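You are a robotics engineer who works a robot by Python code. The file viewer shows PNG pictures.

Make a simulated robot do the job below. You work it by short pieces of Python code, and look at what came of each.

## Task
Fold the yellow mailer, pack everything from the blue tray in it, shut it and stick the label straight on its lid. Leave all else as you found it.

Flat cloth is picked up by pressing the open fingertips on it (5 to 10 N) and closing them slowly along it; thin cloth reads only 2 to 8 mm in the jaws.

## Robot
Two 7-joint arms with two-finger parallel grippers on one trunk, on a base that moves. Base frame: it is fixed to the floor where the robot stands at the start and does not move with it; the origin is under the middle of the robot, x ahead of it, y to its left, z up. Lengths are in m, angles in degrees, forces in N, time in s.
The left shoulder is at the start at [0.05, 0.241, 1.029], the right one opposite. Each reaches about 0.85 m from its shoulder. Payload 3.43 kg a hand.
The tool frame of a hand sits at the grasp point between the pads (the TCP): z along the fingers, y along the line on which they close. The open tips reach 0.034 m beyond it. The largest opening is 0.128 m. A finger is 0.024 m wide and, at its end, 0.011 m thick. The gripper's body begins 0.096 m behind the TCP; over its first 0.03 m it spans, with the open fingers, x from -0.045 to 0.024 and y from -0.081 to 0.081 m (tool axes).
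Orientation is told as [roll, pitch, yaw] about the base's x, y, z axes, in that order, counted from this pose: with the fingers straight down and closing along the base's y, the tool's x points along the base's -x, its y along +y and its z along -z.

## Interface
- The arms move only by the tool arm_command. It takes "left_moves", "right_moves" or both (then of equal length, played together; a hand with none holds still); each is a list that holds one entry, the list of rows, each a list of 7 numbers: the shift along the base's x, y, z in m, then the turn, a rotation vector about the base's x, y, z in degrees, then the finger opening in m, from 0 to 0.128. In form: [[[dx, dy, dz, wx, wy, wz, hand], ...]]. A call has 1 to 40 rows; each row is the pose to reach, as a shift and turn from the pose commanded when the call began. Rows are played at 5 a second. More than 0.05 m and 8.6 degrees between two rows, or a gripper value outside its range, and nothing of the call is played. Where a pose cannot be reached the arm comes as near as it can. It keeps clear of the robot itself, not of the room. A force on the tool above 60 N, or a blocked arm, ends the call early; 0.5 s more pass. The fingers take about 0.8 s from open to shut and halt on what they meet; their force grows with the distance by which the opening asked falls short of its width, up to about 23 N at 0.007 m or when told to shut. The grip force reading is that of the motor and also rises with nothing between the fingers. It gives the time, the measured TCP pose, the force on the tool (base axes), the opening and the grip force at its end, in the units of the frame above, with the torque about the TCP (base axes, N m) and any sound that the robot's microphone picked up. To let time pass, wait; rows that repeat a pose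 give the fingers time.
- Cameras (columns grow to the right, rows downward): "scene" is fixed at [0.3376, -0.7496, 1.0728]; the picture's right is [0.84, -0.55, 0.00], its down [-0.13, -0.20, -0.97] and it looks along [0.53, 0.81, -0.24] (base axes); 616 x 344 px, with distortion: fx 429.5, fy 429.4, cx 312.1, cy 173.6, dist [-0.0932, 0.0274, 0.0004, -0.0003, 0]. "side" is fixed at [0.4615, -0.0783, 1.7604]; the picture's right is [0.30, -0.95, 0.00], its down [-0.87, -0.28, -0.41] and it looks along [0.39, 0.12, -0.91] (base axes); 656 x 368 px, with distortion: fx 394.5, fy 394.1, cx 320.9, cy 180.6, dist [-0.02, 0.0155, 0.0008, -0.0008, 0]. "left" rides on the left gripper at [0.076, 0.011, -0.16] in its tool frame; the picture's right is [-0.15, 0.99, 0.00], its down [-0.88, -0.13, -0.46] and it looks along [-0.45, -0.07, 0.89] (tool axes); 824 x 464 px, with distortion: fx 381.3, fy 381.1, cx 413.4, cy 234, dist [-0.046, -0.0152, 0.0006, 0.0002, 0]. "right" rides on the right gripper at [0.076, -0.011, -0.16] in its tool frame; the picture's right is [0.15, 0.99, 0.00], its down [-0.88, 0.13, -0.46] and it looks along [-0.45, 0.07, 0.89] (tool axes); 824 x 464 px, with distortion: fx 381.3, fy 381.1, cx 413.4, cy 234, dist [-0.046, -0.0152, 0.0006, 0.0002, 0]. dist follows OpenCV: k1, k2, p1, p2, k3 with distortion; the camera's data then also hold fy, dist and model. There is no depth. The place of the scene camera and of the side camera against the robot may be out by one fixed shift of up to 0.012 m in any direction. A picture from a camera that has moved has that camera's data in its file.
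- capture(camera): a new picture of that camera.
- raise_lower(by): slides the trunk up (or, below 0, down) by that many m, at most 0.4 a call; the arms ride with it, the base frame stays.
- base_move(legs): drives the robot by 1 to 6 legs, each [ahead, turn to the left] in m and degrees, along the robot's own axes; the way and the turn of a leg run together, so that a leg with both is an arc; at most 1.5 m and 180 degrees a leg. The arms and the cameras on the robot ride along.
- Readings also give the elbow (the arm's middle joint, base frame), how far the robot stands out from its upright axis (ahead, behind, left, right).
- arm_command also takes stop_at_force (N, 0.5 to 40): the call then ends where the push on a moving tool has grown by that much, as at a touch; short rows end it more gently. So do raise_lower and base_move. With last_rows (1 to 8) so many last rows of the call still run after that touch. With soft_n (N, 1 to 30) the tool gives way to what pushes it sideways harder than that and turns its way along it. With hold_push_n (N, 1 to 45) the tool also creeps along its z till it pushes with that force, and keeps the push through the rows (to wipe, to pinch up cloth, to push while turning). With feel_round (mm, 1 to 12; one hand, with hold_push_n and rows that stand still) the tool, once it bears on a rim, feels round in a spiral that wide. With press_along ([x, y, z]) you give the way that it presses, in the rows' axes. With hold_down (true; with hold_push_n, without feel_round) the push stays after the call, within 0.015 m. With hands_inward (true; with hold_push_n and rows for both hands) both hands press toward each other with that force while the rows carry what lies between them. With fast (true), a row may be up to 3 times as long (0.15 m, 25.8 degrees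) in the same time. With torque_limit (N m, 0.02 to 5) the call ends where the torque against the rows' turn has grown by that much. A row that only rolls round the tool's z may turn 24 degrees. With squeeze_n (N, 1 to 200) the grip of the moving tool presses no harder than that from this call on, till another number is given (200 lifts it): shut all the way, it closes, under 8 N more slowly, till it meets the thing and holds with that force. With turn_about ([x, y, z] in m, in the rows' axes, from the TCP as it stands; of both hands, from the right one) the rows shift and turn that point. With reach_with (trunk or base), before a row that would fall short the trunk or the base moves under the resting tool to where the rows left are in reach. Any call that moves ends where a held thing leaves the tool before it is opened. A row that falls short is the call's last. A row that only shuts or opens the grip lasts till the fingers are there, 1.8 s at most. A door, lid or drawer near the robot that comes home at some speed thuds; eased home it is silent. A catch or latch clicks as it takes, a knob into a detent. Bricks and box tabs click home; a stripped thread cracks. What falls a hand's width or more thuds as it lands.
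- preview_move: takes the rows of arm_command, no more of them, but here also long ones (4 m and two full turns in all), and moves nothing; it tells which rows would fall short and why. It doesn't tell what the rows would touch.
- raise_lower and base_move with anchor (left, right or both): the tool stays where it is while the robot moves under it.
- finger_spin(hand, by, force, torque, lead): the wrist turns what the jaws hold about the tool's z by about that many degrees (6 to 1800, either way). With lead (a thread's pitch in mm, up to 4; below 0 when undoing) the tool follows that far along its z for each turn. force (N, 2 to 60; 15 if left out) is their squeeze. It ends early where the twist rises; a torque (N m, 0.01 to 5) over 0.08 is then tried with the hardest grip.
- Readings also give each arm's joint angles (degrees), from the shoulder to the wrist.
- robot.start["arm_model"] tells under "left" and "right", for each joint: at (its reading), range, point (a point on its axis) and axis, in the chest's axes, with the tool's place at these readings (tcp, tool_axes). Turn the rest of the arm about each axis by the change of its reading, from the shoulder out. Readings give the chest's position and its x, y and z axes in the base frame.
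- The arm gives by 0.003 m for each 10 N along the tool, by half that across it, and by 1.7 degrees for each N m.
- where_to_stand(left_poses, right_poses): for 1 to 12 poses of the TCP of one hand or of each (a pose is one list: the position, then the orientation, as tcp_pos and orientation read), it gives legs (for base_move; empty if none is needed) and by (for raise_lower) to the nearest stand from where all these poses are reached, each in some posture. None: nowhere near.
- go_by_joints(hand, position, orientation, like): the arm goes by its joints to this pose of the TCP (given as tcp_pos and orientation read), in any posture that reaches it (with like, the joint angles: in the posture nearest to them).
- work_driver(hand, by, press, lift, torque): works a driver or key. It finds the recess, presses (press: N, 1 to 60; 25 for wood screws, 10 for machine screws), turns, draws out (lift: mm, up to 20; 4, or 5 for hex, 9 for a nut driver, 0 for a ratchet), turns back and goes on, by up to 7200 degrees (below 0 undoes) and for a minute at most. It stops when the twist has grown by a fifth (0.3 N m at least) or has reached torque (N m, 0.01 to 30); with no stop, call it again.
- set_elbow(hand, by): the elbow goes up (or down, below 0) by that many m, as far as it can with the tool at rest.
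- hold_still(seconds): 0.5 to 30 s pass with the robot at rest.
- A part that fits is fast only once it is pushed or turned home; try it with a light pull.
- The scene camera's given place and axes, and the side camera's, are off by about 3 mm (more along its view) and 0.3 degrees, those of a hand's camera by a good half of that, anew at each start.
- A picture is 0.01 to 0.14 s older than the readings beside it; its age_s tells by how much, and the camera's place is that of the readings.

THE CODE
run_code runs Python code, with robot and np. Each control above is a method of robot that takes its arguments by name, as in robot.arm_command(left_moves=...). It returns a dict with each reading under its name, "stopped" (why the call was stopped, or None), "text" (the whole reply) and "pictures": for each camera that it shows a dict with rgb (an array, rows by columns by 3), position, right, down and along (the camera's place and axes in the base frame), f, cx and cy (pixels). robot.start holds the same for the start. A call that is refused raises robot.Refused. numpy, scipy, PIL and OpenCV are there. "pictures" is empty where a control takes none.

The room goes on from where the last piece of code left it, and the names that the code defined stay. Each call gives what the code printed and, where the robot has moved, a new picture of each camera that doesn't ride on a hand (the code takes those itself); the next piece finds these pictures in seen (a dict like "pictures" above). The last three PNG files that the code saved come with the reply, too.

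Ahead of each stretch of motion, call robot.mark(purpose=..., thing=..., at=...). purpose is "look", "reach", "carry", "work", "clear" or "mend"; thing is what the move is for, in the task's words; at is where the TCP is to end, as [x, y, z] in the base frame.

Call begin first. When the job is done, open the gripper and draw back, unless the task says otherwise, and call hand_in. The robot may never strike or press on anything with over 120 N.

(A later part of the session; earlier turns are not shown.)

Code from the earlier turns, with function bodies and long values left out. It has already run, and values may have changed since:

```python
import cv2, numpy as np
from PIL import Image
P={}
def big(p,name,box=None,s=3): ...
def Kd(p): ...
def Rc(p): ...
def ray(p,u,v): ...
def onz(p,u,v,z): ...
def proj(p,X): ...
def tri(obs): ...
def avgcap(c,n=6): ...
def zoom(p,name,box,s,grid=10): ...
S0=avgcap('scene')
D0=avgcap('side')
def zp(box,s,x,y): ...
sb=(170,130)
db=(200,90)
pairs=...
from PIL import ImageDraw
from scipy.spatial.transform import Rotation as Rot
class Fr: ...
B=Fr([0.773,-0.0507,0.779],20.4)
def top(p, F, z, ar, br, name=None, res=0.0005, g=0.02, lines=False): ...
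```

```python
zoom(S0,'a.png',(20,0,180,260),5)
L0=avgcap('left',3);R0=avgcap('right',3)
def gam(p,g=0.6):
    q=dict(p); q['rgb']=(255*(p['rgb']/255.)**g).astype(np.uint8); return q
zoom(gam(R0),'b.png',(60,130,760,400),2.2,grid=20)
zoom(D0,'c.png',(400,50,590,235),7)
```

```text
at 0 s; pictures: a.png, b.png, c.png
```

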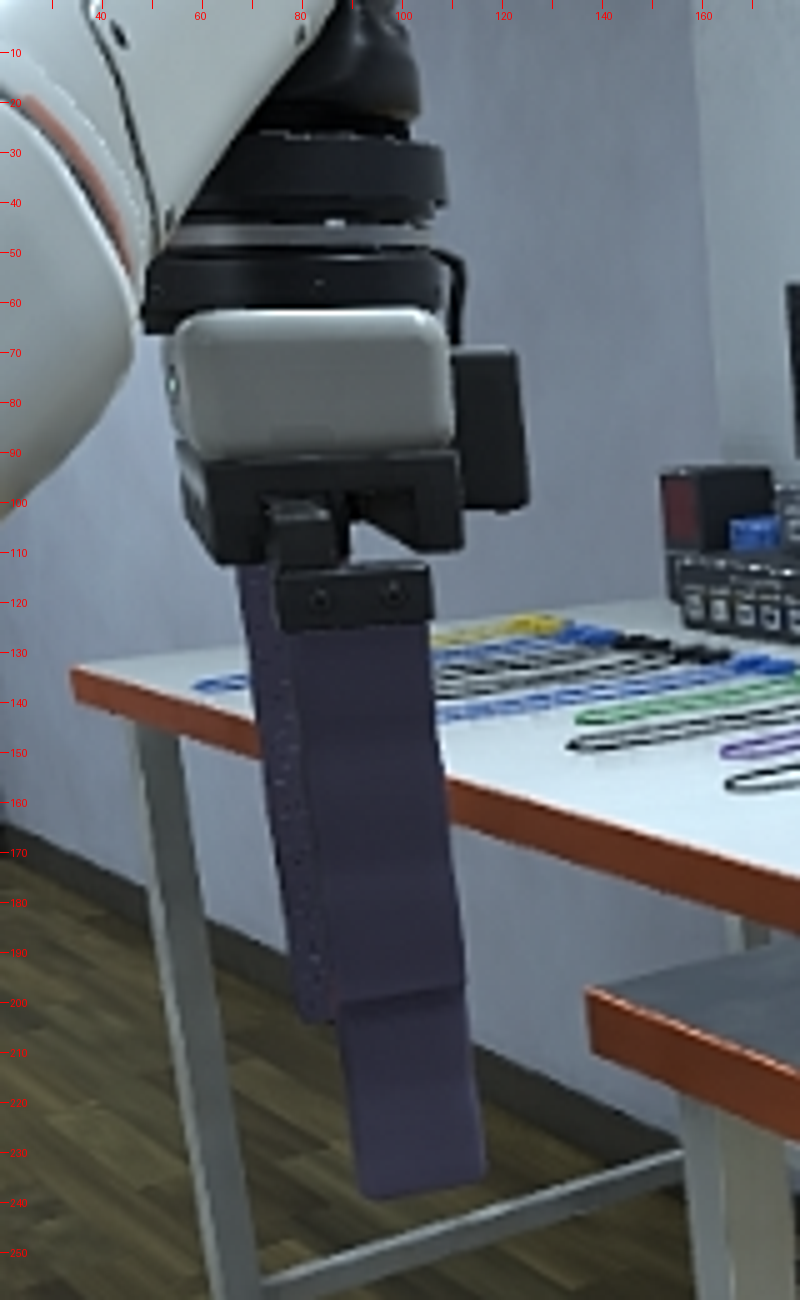

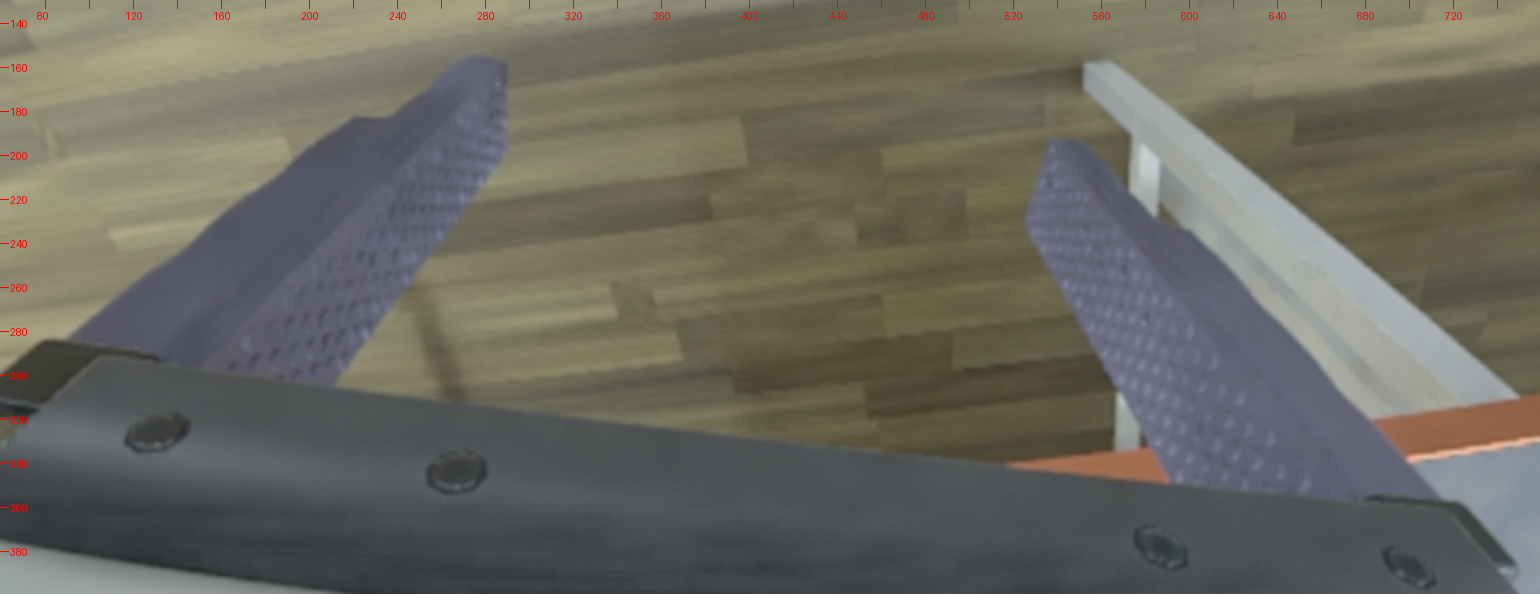

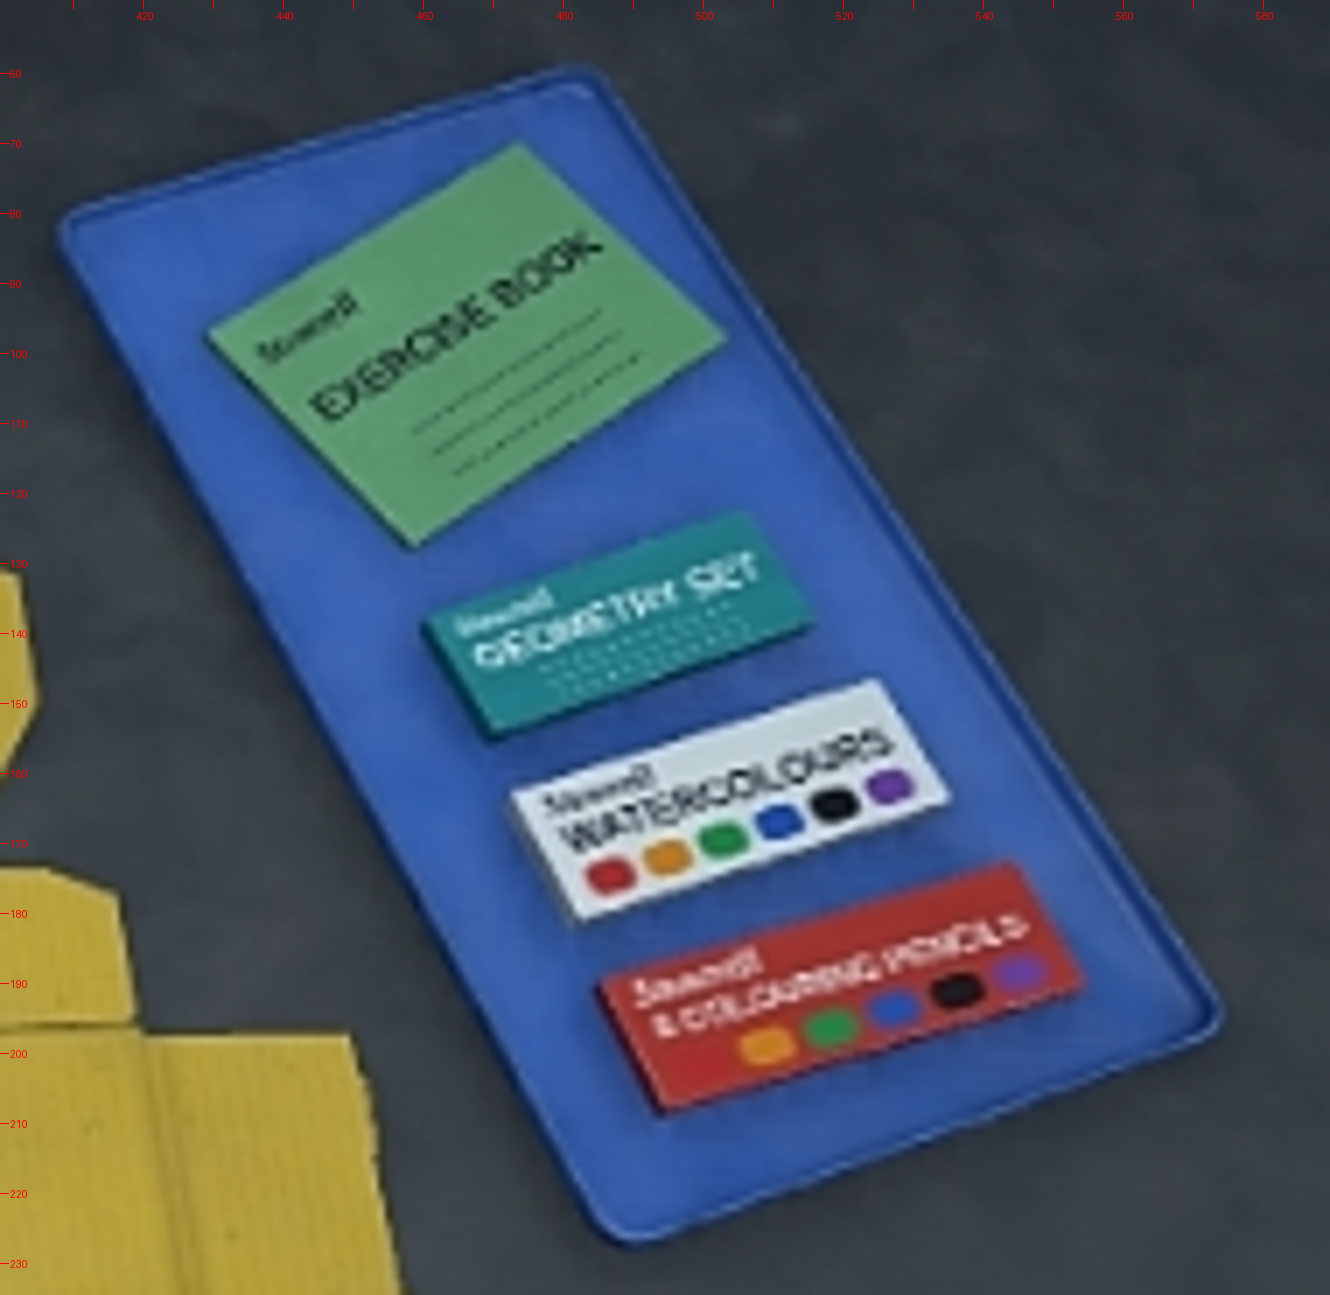

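```python
sb2=(456,160); db2=(400,50)
it={'bookRL':((322,233),(207,332)),'bookFL':((473,372),(414,547)),'bookFR':((1164,384),(727,337)),'bookRR':((928,243),(521,142)),
'geoRL':((437,388),(425,618)),'geoFL':((450,458),(494,734)),'geoFR':((1134,528),(819,620)),'geoRR':((1070,440),(748,511)),
'watRL':((433,487),(512,793)),'watFL':((452,580),(580,920)),'watRR':((1213,573),(877,679)),
'penRL':((441,622),(599,981)),'penFL':((443,727),(666,1107))}
for k,(a,b) in it.items():
    X,e=tri([(S0,*zp(sb2,8,*a)),(D0,*zp(db2,7,*b))]); print(k,X.round(4),B.l(X).round(4),np.round(e,4))
def Rtool(o): return Rot.from_euler('xyz',o,degrees=True).as_matrix()@np.diag([-1,1,-1.])
st=robot.start
Rt=Rtool(st['right_orientation']); Tp=np.array(st['right_tcp_pos'])
# view of finger side plane x_tool=+0.012
ys=np.arange(0.1,-0.1,-0.00015); zs=np.arange(0.045,-0.06,-0.00015)
Z,Y=np.meshgrid(zs,ys,indexing='ij')
X=Tp+np.stack([np.full_like(Y,0.012),Y,Z],-1).reshape(-1,3)@Rt.T
uv=proj(R0,X).reshape(len(zs),len(ys),2).astype(np.float32)
im=Image.fromarray(cv2.remap(gam(R0)['rgb'],uv[...,0],uv[...,1],cv2.INTER_CUBIC)); d=ImageDraw.Draw(im)
for z in np.arange(-0.05,0.045,0.01):
    y=(0.045-z)/0.00015; d.text((2,y-5),'%d'%round(z*1000),fill=(255,0,0))
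    for yy in np.arange(-0.09,0.1,0.01):
        x=(0.1-yy)/0.00015; d.ellipse([x-1,y-1,x+1,y+1],fill=(255,0,0)); d.text((x-8,2),'%d'%round(yy*1000),fill=(255,0,0))
im.save('a.png')
zoom(gam(S0,0.5),'b.png',(500,185,610,225),14,grid=0)
```

```text
bookRL [ 1.2427 -0.1717  0.7896] [ 0.398  -0.2771  0.0106] [0.0006 0.0006]
bookFL [ 1.1617 -0.2736  0.789 ] [ 0.2866 -0.3444  0.01  ] [0.0003 0.0003]
bookFR [ 1.3098 -0.3862  0.7883] [ 0.3862 -0.5016  0.0093] [0.0007 0.0007]
bookRR [ 1.3864 -0.2854  0.7907] [ 0.4931 -0.4338  0.0117] [0.0007 0.0007]
geoRL [ 1.1272 -0.2833  0.7933] [ 0.2509 -0.3414  0.0143] [0.0007 0.0007]
geoFL [ 1.0808 -0.3172  0.7941] [ 0.1956 -0.3571  0.0151] [0.0003 0.0003]
geoFR [ 1.1748 -0.4363  0.7929] [ 0.2422 -0.5015  0.0139] [0.0001 0.0001]
geoRR [ 1.2169 -0.4021  0.7959] [ 0.2936 -0.4841  0.0169] [0.0003 0.0003]
watRL [ 1.0563 -0.3279  0.795 ] [ 0.1689 -0.3586  0.016 ] [0.0001 0.0001]
watFL [ 1.0106 -0.3619  0.793 ] [ 0.1142 -0.3745  0.014 ] [0.0001 0.0001]
watRR [ 1.1536 -0.4617  0.7944] [ 0.2135 -0.5178  0.0154] [0.0005 0.0005]
penRL [ 0.988  -0.3732  0.792 ] [ 0.0891 -0.3772  0.013 ] [0.0005 0.0005]
penFL [ 0.9434 -0.4036  0.7909] [ 0.0367 -0.3902  0.0119] [0.0008 0.0008]
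at 0 s; pictures: a.png, b.png
```

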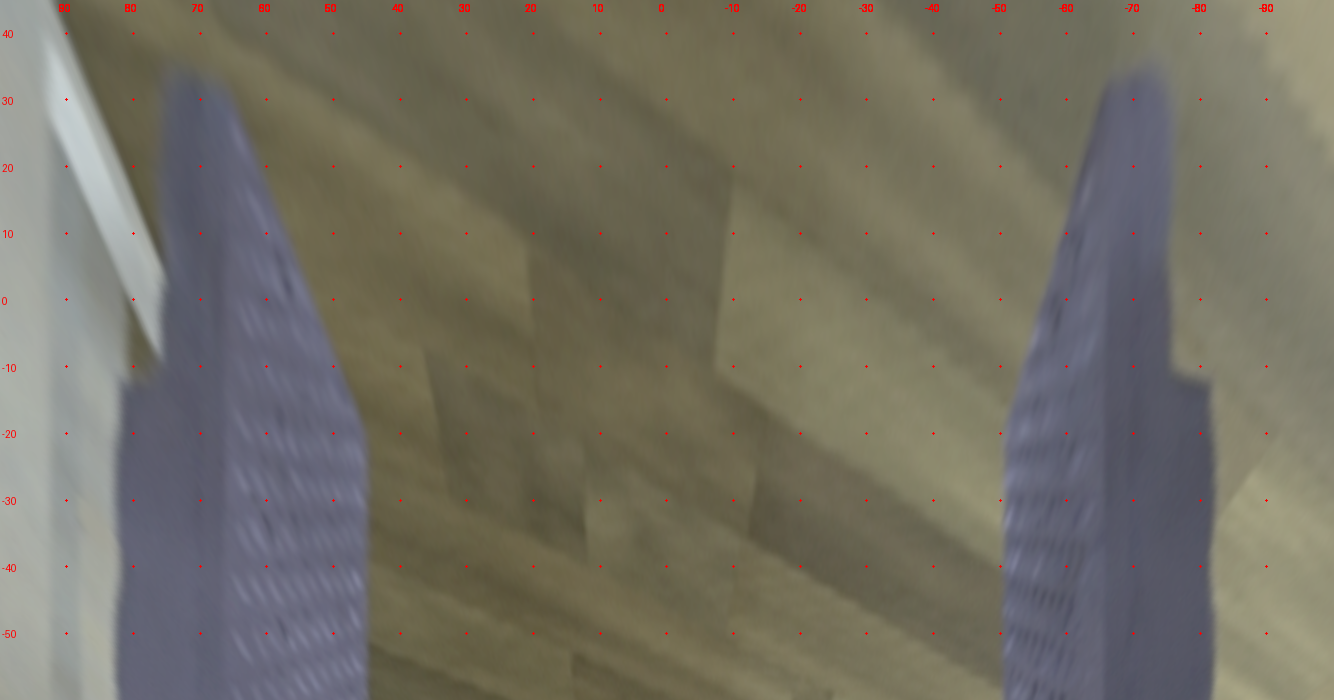

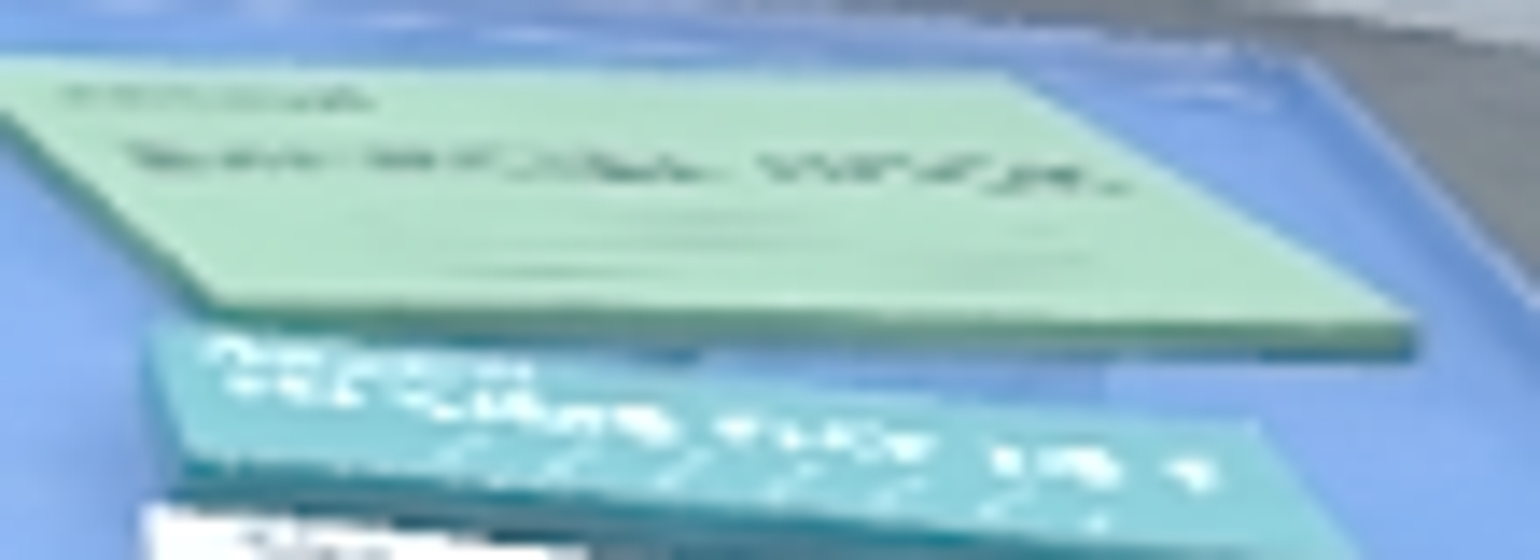

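```python
print('leg foot',B.l(onz(D0,252,312,0)), B.l(onz(D0,520,322,0)))
print('leg R cam', B.l(onz(R0,562,162,0)), 'L cam', B.l(onz(L0,440,122,0)),B.l(onz(L0,160,260,0)))
print('base bit',onz(R0,640,12,0.05),onz(R0,680,5,0.05),onz(L0,210,3,0.05))
for u,v in [(195,290),(400,293),(650,297)]: print('edge',B.l(onz(D0,u,v,0.779)))
AM=st['arm_model']
def fk(h,q,full=False):
    m=AM[h]; R=np.eye(3); t=np.zeros(3); pts=[];axs=[]
    for i in range(7):
        p=np.array(m['point'][i]); a=np.array(m['axis'][i]); a=a/np.linalg.norm(a)
        pts.append(R@p+t); axs.append(R@a)
        Ri=Rot.from_rotvec(a*np.radians(q[i]-m['at'][i])).as_matrix()
        t=R@(p-Ri@p)+t; R=R@Ri
    T=R@np.array(m['tcp'])+t; Q=R@np.array(m['tool_axes']).T
    return (T,Q,np.array(pts),np.array(axs)) if full else (T,Q)
for h in ['left','right']:
    T,Q,pts,axs=fk(h,AM[h]['at'],True); print(np.linalg.norm(pts[3]-pts[1]),np.linalg.norm(pts[5]-pts[3]),np.linalg.norm(T-pts[5]))
    q=list(AM[h]['at']); q[3]=2; T,Q,pts,axs=fk(h,q,True); print('max',np.linalg.norm(pts[5]-pts[1]))
def pose(a,b,z,yaw=0,pitch=0,roll=0):
    R=B.R@Rot.from_euler('xyz',[roll,pitch,yaw],degrees=True).as_matrix()
    return list(B.w([a,b,z]))+list(Rot.from_matrix(R).as_euler('xyz',degrees=True))
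print(robot.where_to_stand(left_poses=[pose(0,0.05,0.034),pose(0,0.3,0.034),pose(0.12,0.2,0.034)],right_poses=[pose(-0.16,0,0.034),pose(0,-0.3,0.034),pose(0.25,-0.15,0.034)])['text'])
```

```text
leg foot [-0.10492114  0.36694441 -0.779     ] [-0.20279317 -0.76686469 -0.779     ]
leg R cam [-0.09275016  0.35899303 -0.779     ] L cam [-0.09848814  0.34624048 -0.779     ] [-0.1578329  -0.78436637 -0.779     ]
base bit [0.14852503 0.30954388 0.05      ] [0.11195341 0.40639071 0.05      ] [ 0.14880171 -0.32252572  0.05      ]
edge [-0.13409057  0.38077669  0.        ]
edge [-0.16558356 -0.1159465   0.        ]
edge [-0.20552759 -0.72140844  0.        ]
0.3107137106727027 0.3006894743751433 0.23600000000000002
max 0.610699399211238
0.3106673301137408 0.300647401452266 0.236
max 0.6106108506987733
legs: None
by: None
at 0 s; pictures: scene, side
```

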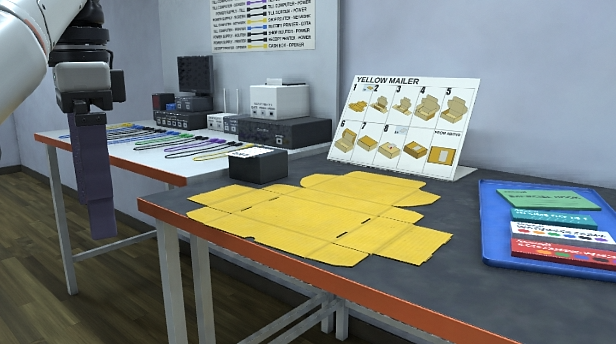

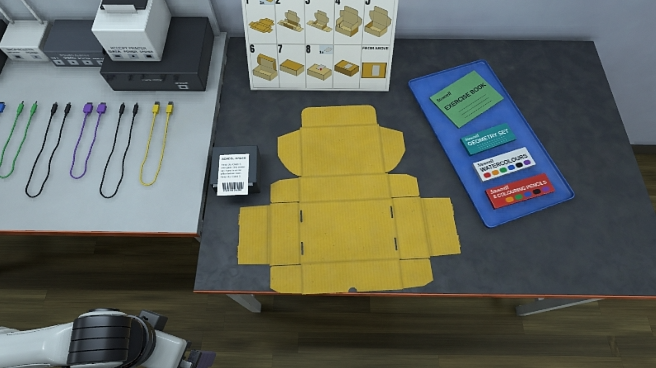

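```python
def stand(res):
    if res['legs'] is None: return None
    x,y,th=robot_xy
    for d,t in res['legs']:
        t=np.radians(t); th0=np.radians(th)
        if abs(t)<1e-6: x+=d*np.cos(th0); y+=d*np.sin(th0)
        else: x+=d/t*(np.sin(th0+t)-np.sin(th0)); y+=-d/t*(np.cos(th0+t)-np.cos(th0))
        th+=np.degrees(t)
    return B.l([x,y,0])[:2].round(3),round(th-B.yaw,1),res['by'],res['legs']
robot_xy=st['robot x, y, heading']
for L,R in [([pose(0,0.05,0.034)],[pose(0,-0.3,0.034)]),([pose(0,0.05,0.034),pose(0,0.3,0.034)],[pose(0,-0.3,0.034),pose(0.12,-0.15,0.034)]),
            ([pose(0.1,0.2,0.034)],[pose(0.1,-0.2,0.034)]),([pose(0.15,0.2,0.034)],[pose(0.15,-0.2,0.034)]),([pose(0.2,0.2,0.034)],[pose(0.2,-0.2,0.034)]),([pose(0.25,0.2,0.034)],[pose(0.25,-0.2,0.034)]),([pose(0.3,0.2,0.034)],[pose(0.3,-0.2,0.034)])]:
    print(stand(robot.where_to_stand(left_poses=L,right_poses=R)))
for a in [0.2,0.25,0.3,0.35,0.4]:
    print(a,stand(robot.where_to_stand(right_poses=[pose(a,-0.39,0.034)])))
Image.fromarray(np.vstack([gam(L0)['rgb'][:60],gam(R0)['rgb'][:60]])).resize((1648,240)).save('a.png')
```

```text
(array([-0.383,  0.114]), np.float64(-20.7), 0.0, [[0.0, -11.3], [0.3824, 0.0], [0.0, 11.3]])
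(array([-0.383,  0.114]), np.float64(-5.7), 0.0, [[0.0, -11.3], [0.3824, 0.0], [0.0, 26.3]])
(array([-0.383,  0.114]), np.float64(-5.7), 0.0, [[0.0, -11.3], [0.3824, 0.0], [0.0, 26.3]])
(array([-0.339,  0.017]), np.float64(-5.7), 0.0, [[0.0, -18.4], [0.4743, 0.0], [0.0, 33.4]])
(array([-0.313,  0.087]), np.float64(-5.7), 0.1, [[0.0, -9.5], [0.4562, 0.0], [0.0, 24.5]])
(array([-0.296, -0.08 ]), np.float64(-5.7), 0.1, [[0.0, -23.2], [0.5712, 0.0], [0.0, 38.2]])
None
0.2 (array([-0.366, -0.053]), np.float64(9.3), 0.0, [[0.0, -26.6], [0.5031, 0.0], [0.0, 56.6]])
0.25 (array([-0.392, -0.123]), np.float64(39.3), 0.0, [[0.0, -33.7], [0.5408, 0.0], [0.0, 93.7]])
0.3 (array([-0.392, -0.123]), np.float64(39.3), 0.0, [[0.0, -33.7], [0.5408, 0.0], [0.0, 93.7]])
0.35 (array([-0.375, -0.29 ]), np.float64(69.3), -0.1, [[0.0, -40.6], [0.6915, 0.0], [0.0, 130.6]])
0.4 (array([-0.375, -0.29 ]), np.float64(69.3), -0.1, [[0.0, -40.6], [0.6915, 0.0], [0.0, 130.6]])
at 0 s; pictures: scene, side, a.png
```

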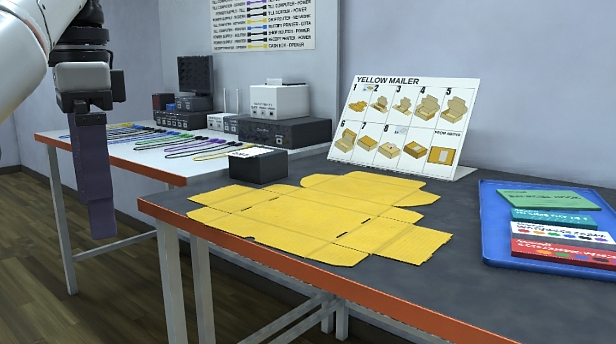

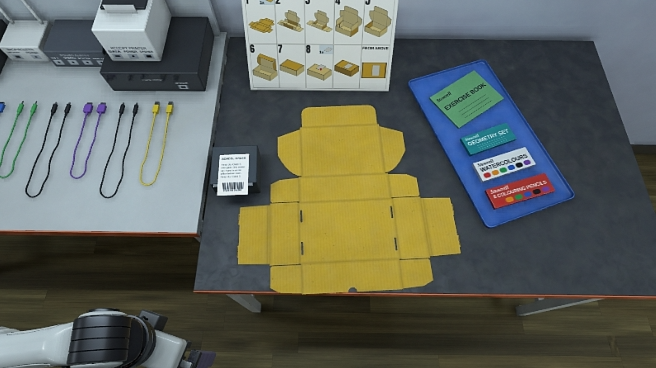

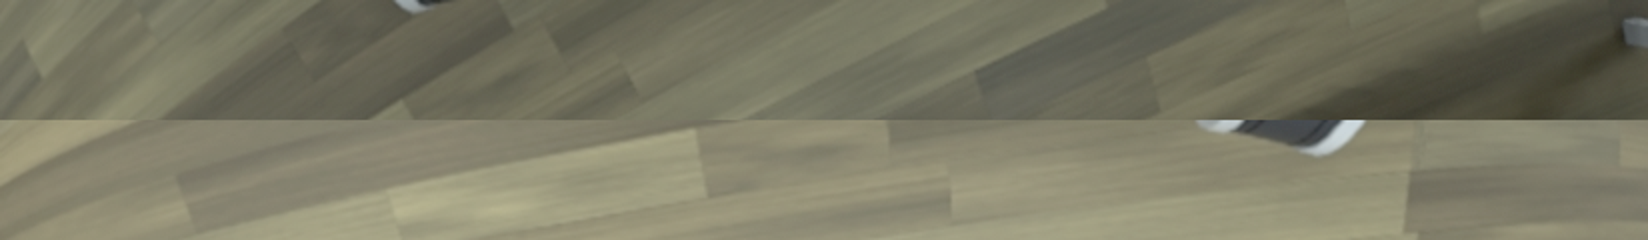

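```python
ST=dict(st); LOG=[]
def upd(r,show=True):
    global ST
    for k,v in r.items():
        if k not in('pictures',): ST[k]=v
    LOG.append(r.get('text'))
    if show: status(r)
    return r
def cur(h): return np.array(ST[h+'_tcp_pos']),Rtool(ST[h+'_orientation'])
def status(r=None):
    if r is not None:
        print('t',r.get('time'),'stopped:',r.get('stopped'))
        known=('time','left_','right_','trunk','robot x','stands','chest')
        for l in r['text'].split('\n'):
            if not l.startswith(known): print('  >',l)
    for h in ['left','right']:
        p,R=cur(h)
        e=Rot.from_matrix(B.R.T@R@np.diag([-1,1,-1.])).as_euler('xyz',degrees=True)
        print(' ',h,'tcp',(B.l(p)*1000).round(1),'tip',(B.l(p+R[:,2]*0.034)*1000).round(1),'rpy',e.round(1),'F',(np.array(ST[h+'_contact_force'])@B.R).round(1),'M',(np.array(ST[h+'_moment'])@B.R).round(2),'op',ST[h+'_opening'],ST[h+'_finger_force'],'q',ST[h+'_joint angles'])
tg=B.w([-0.47,0,0]); x,y,th=ST['robot x, y, heading']
hd=np.degrees(np.arctan2(tg[1]-y,tg[0]-x)); d=np.hypot(tg[0]-x,tg[1]-y)
robot.mark(purpose='reach',thing='yellow mailer',at=list(B.w([-0.07,-0.22,0.28])))
r=upd(robot.base_move(legs=[[0,hd-th],[d,0],[0,B.yaw-hd]]))
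print(r['robot x, y, heading'],r['stands out'])
r=upd(robot.raise_lower(by=0.10))
print(r['chest position'],r['chest axes'])
L1=avgcap('left',2);R1=avgcap('right',2)
Image.fromarray(np.vstack([L1['rgb'],R1['rgb']])).save('a.png')
```

```text
t 6.5 stopped: None
  left tcp [-74.  188.3 241.5] tip [-74.  188.3 207.5] rpy [0.  0.  0.4] F [ 1.  -0.3 -0.3] M [0.02 0.05 0.  ] op 0.1282 0.1 q [110.5, 39.2, -73.5, 99.7, -67.4, 115.2, -111.9]
  right tcp [ -91.6 -212.5  160.7] tip [ -91.7 -212.5  126.7] rpy [-0.   0.1  0.4] F [-0.3 -0.1  0.5] M [0.03 0.03 0.02] op 0.128 0.2 q [91.3, 49.3, -62.6, 114.8, -76.4, 115.2, -111.3]
[0.3272, -0.2123, 20.9] [0.447, 0.28, 0.49, 0.534]
t 8.3 stopped: None
  left tcp [-72.8 187.9 342.3] tip [-72.8 187.9 308.3] rpy [0.  0.  0.4] F [ 0.3  0.3 -0.6] M [-0.02  0.02  0.  ] op 0.1282 0.1 q [110.6, 39.1, -73.3, 99.5, -67.3, 115.4, -111.9]
  right tcp [ -91.2 -212.2  258.9] tip [ -91.3 -212.2  224.9] rpy [-0.   0.1  0.4] F [ 0.3 -0.1 -0.1] M [0.02 0.   0.  ] op 0.128 0.1 q [91.4, 49.3, -62.5, 114.7, -76.2, 115.4, -111.2]
[0.3269, -0.2106, 1.1266] [[0.9354, 0.3536, -0.0002], [-0.3536, 0.9354, 0.0], [0.0002, 0.0001, 1.0]]
at 8 s; pictures: scene, side, a.png
```

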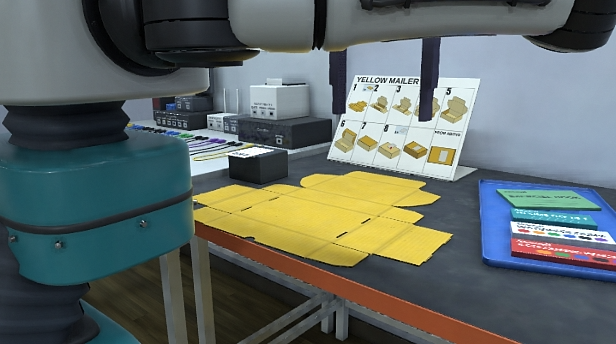

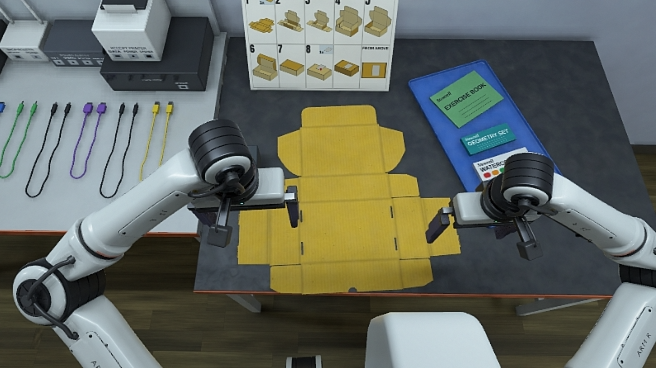

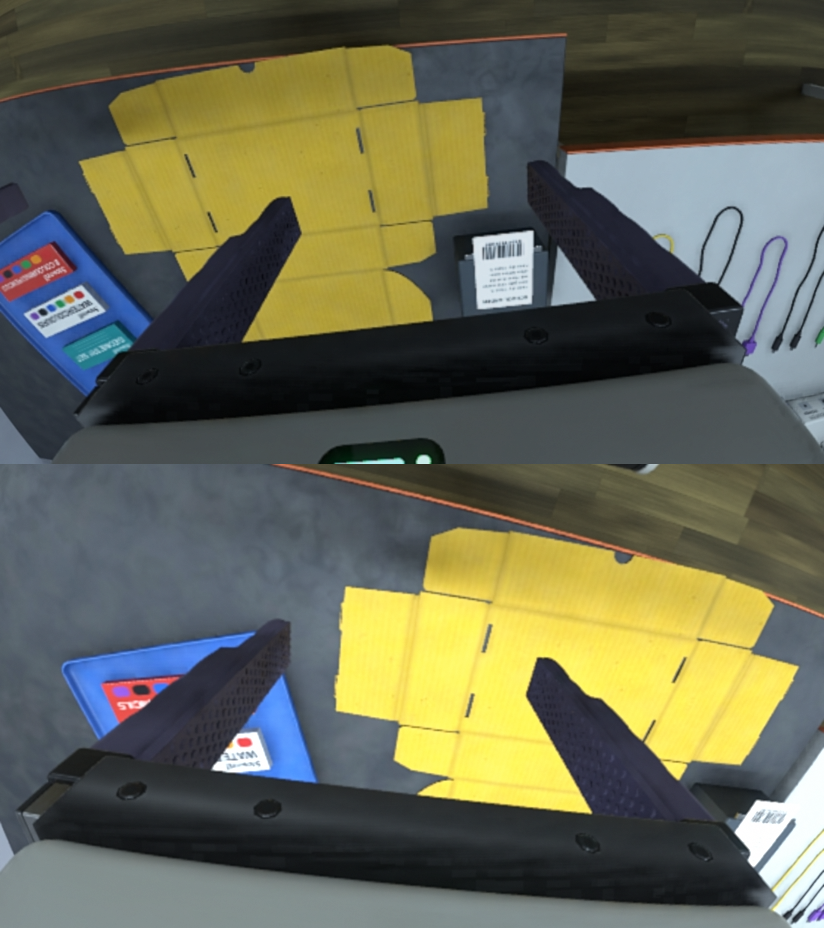

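```python
def dark(p,u,v,w=7,h=16):
    g=p['rgb'][:,:,0].astype(float)
    u0,v0=int(round(u)),int(round(v)); sub=g[v0-h:v0+h+1,u0-w:u0+w+1]
    wgt=np.clip(np.median(sub)*0.8-sub,0,None)
    vv,uu=np.mgrid[v0-h:v0+h+1,u0-w:u0+w+1]
    return (wgt*uu).sum()/wgt.sum(),(wgt*vv).sum()/wgt.sum()
sl={'RF':((189,165),(487,174)),'RR':((212,222),(470,241)),'LF':((360,140),(679,206))}
for k,(a,b) in sl.items():
    ua=dark(L1,*a);ub=dark(R1,*b,w=9,h=18)
    X,e=tri([(L1,*ua),(R1,*ub)]); print(k,np.round(ua,1),np.round(ub,1),(B.l(X)*1000).round(1),np.round(e,4))
print('LR',B.l(onz(L1,*dark(L1,371,201),0.781))*1000)
im1=top(L1,B,0.002,(-0.2,0.2),(-0.32,0.38)); im2=top(R1,B,0.002,(-0.2,0.2),(-0.32,0.38))
im1.save('a.png'); im2.save('b.png')
```

```text
RF [189.4 165.5] [486.6 173.9] [ -46.3 -121.3    9.6] [0.0009 0.0009]
RR [211.8 221.7] [469.4 241.2] [  39.4 -121.8    9.6] [0.0002 0.0002]
LF [359.5 140.4] [678.7 206.1] [-45.6 114.7  12.1] [0.0007 0.0007]
LR [ 42.90772124 112.55738468   2.        ]
at 8 s; pictures: a.png, b.png
```

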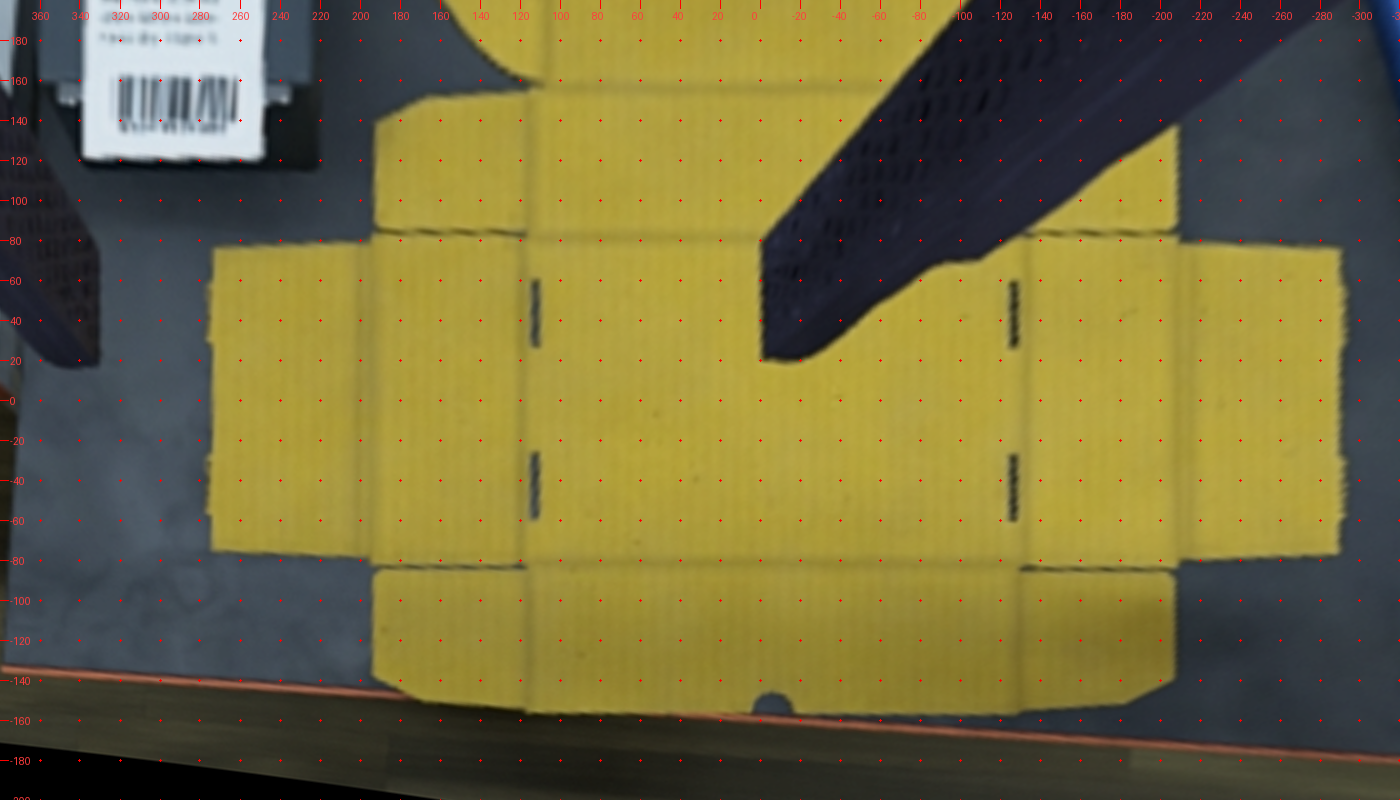

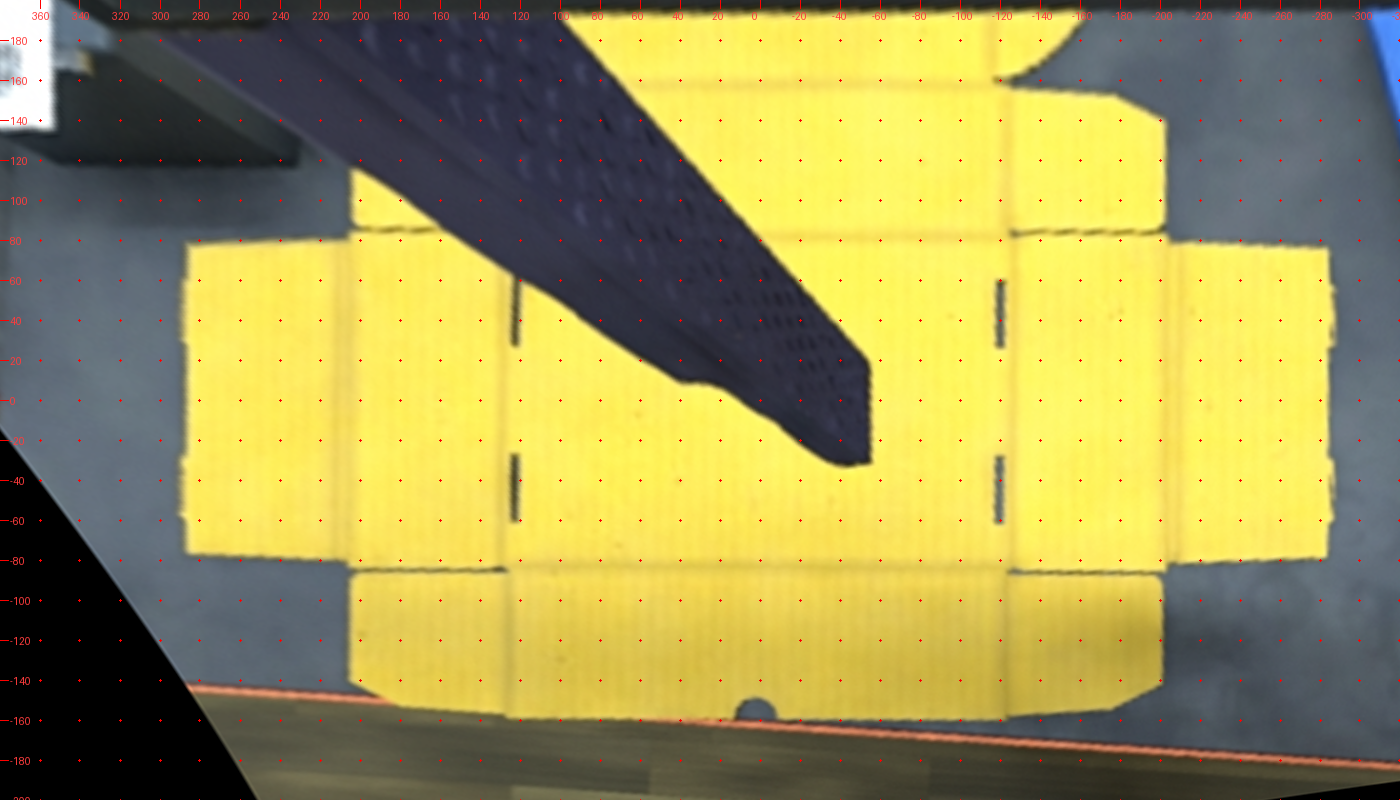

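```python
SH=B.R@np.array([-0.0030,-0.0033,0.0075])
B0=B; B=Fr(B0.o+SH,20.45)
def fix(p):
    q=dict(p); q['position']=np.array(p['position'])+SH; return q
def cap(c,n=2):
    p=avgcap(c,n); return fix(p) if c in('scene','side') else p
D0f=fix(D0);S0f=fix(S0)
# ---- blank model (mm, flat frame a,b) ----
def panels():
    Pn={}
    Pn['floor']=(None,None,[(-81.5,-125),(81.5,-125),(81.5,125),(-81.5,125)])
    Pn['front']=('floor',((-81.5,0),(0,1)),[(-81.5,-122),(-156,-122),(-156,122),(-81.5,122)])
    Pn['back']=('floor',((81.5,0),(0,-1)),[(81.5,-122),(156,-122),(156,122),(81.5,122)])
    Pn['lid']=('back',((156,0),(0,-1)),[(156,-113.5),(315,-113.5),(315,113.5),(156,113.5)])
    Pn['tuck']=('lid',((315,0),(0,-1)),[(315,-110),(368,-110),(380,-104),(385.5,-92),(385.5,92),(380,104),(368,110),(315,110)])
    for n,s in(('L',1),('R',-1)):
        Pn['ef'+n]=('front',((0,122*s),(s,0)),[(-84.5,122*s),(-84.5,199*s),(-138,199*s),(-150,175*s),(-154,122*s)])
        Pn['eb'+n]=('back',((0,122*s),(s,0)),[(84.5,122*s),(84.5,199*s),(138,199*s),(150,175*s),(154,122*s)])
        Pn['out'+n]=('floor',((0,125*s),(s,0)),[(-82,125*s),(-82,199.5*s),(82,199.5*s),(82,125*s)])
        Pn['br'+n]=('out'+n,((0,199.5*s),(s,0)),[(-79,199.5*s),(-79,206.5*s),(79,206.5*s),(79,199.5*s)])
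        Pn['in'+n]=('br'+n,((0,206.5*s),(s,0)),[(-79,206.5*s),(-76,280*s),(76,280*s),(79,206.5*s)])
        Pn['du'+n]=('lid',((0,113.5*s),(s,0)),[(158,113.5*s),(162,126*s),(174,145*s),(196,163*s),(226,180*s),(286,180*s),(309,113.5*s)])
    return Pn
PN=panels()
def fold(ang,zh=1.0):
    T={};out={}
    for k,(par,h,poly) in PN.items():
        if par is None: R,t=np.eye(3),np.zeros(3)
        else:
            Rp,tp=T[par]; p=np.array([*h[0],zh]); ax=np.array([*h[1],0.])
            Ri=Rot.from_rotvec(ax*np.radians(ang.get(k,0))).as_matrix()
            R=Rp@Ri; t=Rp@(p-Ri@p)+tp
        T[k]=(R,t); out[k]=(np.array([[*q,zh] for q in poly])@R.T+t)
    return out,T
def overlay(p,ang,name=None,box=None,s=3,F=None,only=None,col=(255,0,0)):
    F=F or B
    box=box or (0,0,p['rgb'].shape[1],p['rgb'].shape[0])
    im=zoom(p,None,box,s,grid=20); d=ImageDraw.Draw(im)
    for k,poly in fold(ang)[0].items():
        if only is not None and k not in only: continue
        pts=np.vstack([np.linspace(poly[i],poly[(i+1)%len(poly)],6) for i in range(len(poly))])
        uv=proj(p,F.w(pts/1000))
        if (uv<-5000).any(): continue
        d.line([((u-box[0]+.5)*s,(v-box[1]+.5)*s) for u,v in uv],fill=col,width=1)
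    if name: im.save(name)
    return im
# ---- motion helpers: poses in box frame, mm ----
def O(yaw=0,pitch=0,roll=0):
    # yaw first about the vertical, then lean: pitch>0 top leans to +a, roll>0 top leans to -b
    return Rot.from_euler('zyx',[yaw,pitch,roll],degrees=True).as_matrix()@np.diag([-1,1,-1.])
def W(p,R,op,pt=(0,0,34),n=None):
    # waypoint: tool point pt (tool axes, mm) at box-frame p (mm)
    return dict(p=B.w((np.array(p,float)-R@np.array(pt,float))/1000),R=B.R@R,op=op/1000,n=n)
CMD={h:(*cur(h),0.128) for h in('left','right')}
def sync(h): CMD[h]=(*cur(h),CMD[h][2])
from scipy.spatial.transform import Slerp
def path(h,wps,v=40,w=8.0):
    p0,R0_,o0=CMD[h]; out=[]
    for k in wps:
        rv=Rot.from_matrix(k['R']@R0_.T).as_rotvec()
        n=max(1,int(np.ceil(np.linalg.norm(k['p']-p0)*1000/v-1e-6)),int(np.ceil(np.degrees(np.linalg.norm(rv))/w-1e-6)))
        if k.get('n'): n=max(k['n'],int(np.ceil(np.linalg.norm(k['p']-p0)/0.049)),int(np.ceil(np.degrees(np.linalg.norm(rv))/8.5)))
        for i in range(1,n+1):
            f=i/n; out.append((p0+(k['p']-p0)*f,Rot.from_rotvec(rv*f).as_matrix()@R0_,o0+(k['op']-o0)*f))
        p0,R0_,o0=k['p'],k['R'],k['op']
    return out
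def rows(h,ps):
    p0,R0_,_=CMD[h]
    return [[*map(float,p-p0),*map(float,np.degrees(Rot.from_matrix(R@R0_.T).as_rotvec())),float(np.clip(o,0,0.128))] for p,R,o in ps]
def stretch(h,ps,n):
    if len(ps)==n: return ps
    al=[CMD[h]]+ps; out=[]
    for i in range(1,n+1):
        t=i*len(ps)/n; j=min(int(t),len(ps)-1); f=t-j; a,b=al[j],al[j+1]
        out.append((a[0]+(b[0]-a[0])*f,Rot.from_rotvec(Rot.from_matrix(b[1]@a[1].T).as_rotvec()*f).as_matrix()@a[1],a[2]+(b[2]-a[2])*f))
    return out
def build(L=None,R=None,v=40,w=8.0):
    ps={h:path(h,x,v,w) for h,x in(('left',L),('right',R)) if x}
    n=max(len(x) for x in ps.values()); ps={h:stretch(h,x,n) for h,x in ps.items()}
    return ps,{h+'_moves':[rows(h,x)] for h,x in ps.items()}
def prev(L=None,R=None,v=40,w=8.0):
    ps,kw=build(L,R,v,w); r=robot.preview_move(**kw); print(len(list(ps.values())[0]),'rows:',r['text']); return r
def go(L=None,R=None,v=40,w=8.0,show=True,**opt):
    ps,kw=build(L,R,v,w); r=upd(robot.arm_command(**kw,**opt),show)
    for h,x in ps.items():
        CMD[h]=x[-1]
        if r['stopped'] or 'hold_push_n' in opt or 'soft_n' in opt: sync(h)
    return r
def mark(purpose,thing,wp): robot.mark(purpose=purpose,thing=thing,at=[float(x) for x in (wp['p'] if isinstance(wp,dict) else wp)])
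overlay(L1,{},'a.png',(60,20,560,340),3); overlay(R1,{},'b.png',(320,40,824,360),3)
padF=lambda op,sg:(0,sg*op/2,34)
print(O(90).round(2), O(90,-10).round(2))
prev(L=[W((-160,100,30),O(90,-8),60,pt=padF(60,1))],R=[W((10,-70,40),O(0,0,20),0)])
```

```text
[[-0. -1.  0.]
 [-1.  0.  0.]
 [ 0.  0. -1.]] [[-0.   -0.98  0.17]
 [-1.    0.    0.  ]
 [-0.   -0.17 -0.98]]
12 rows: every row is in reach
at 8 s; pictures: scene, side, a.png, b.png
```

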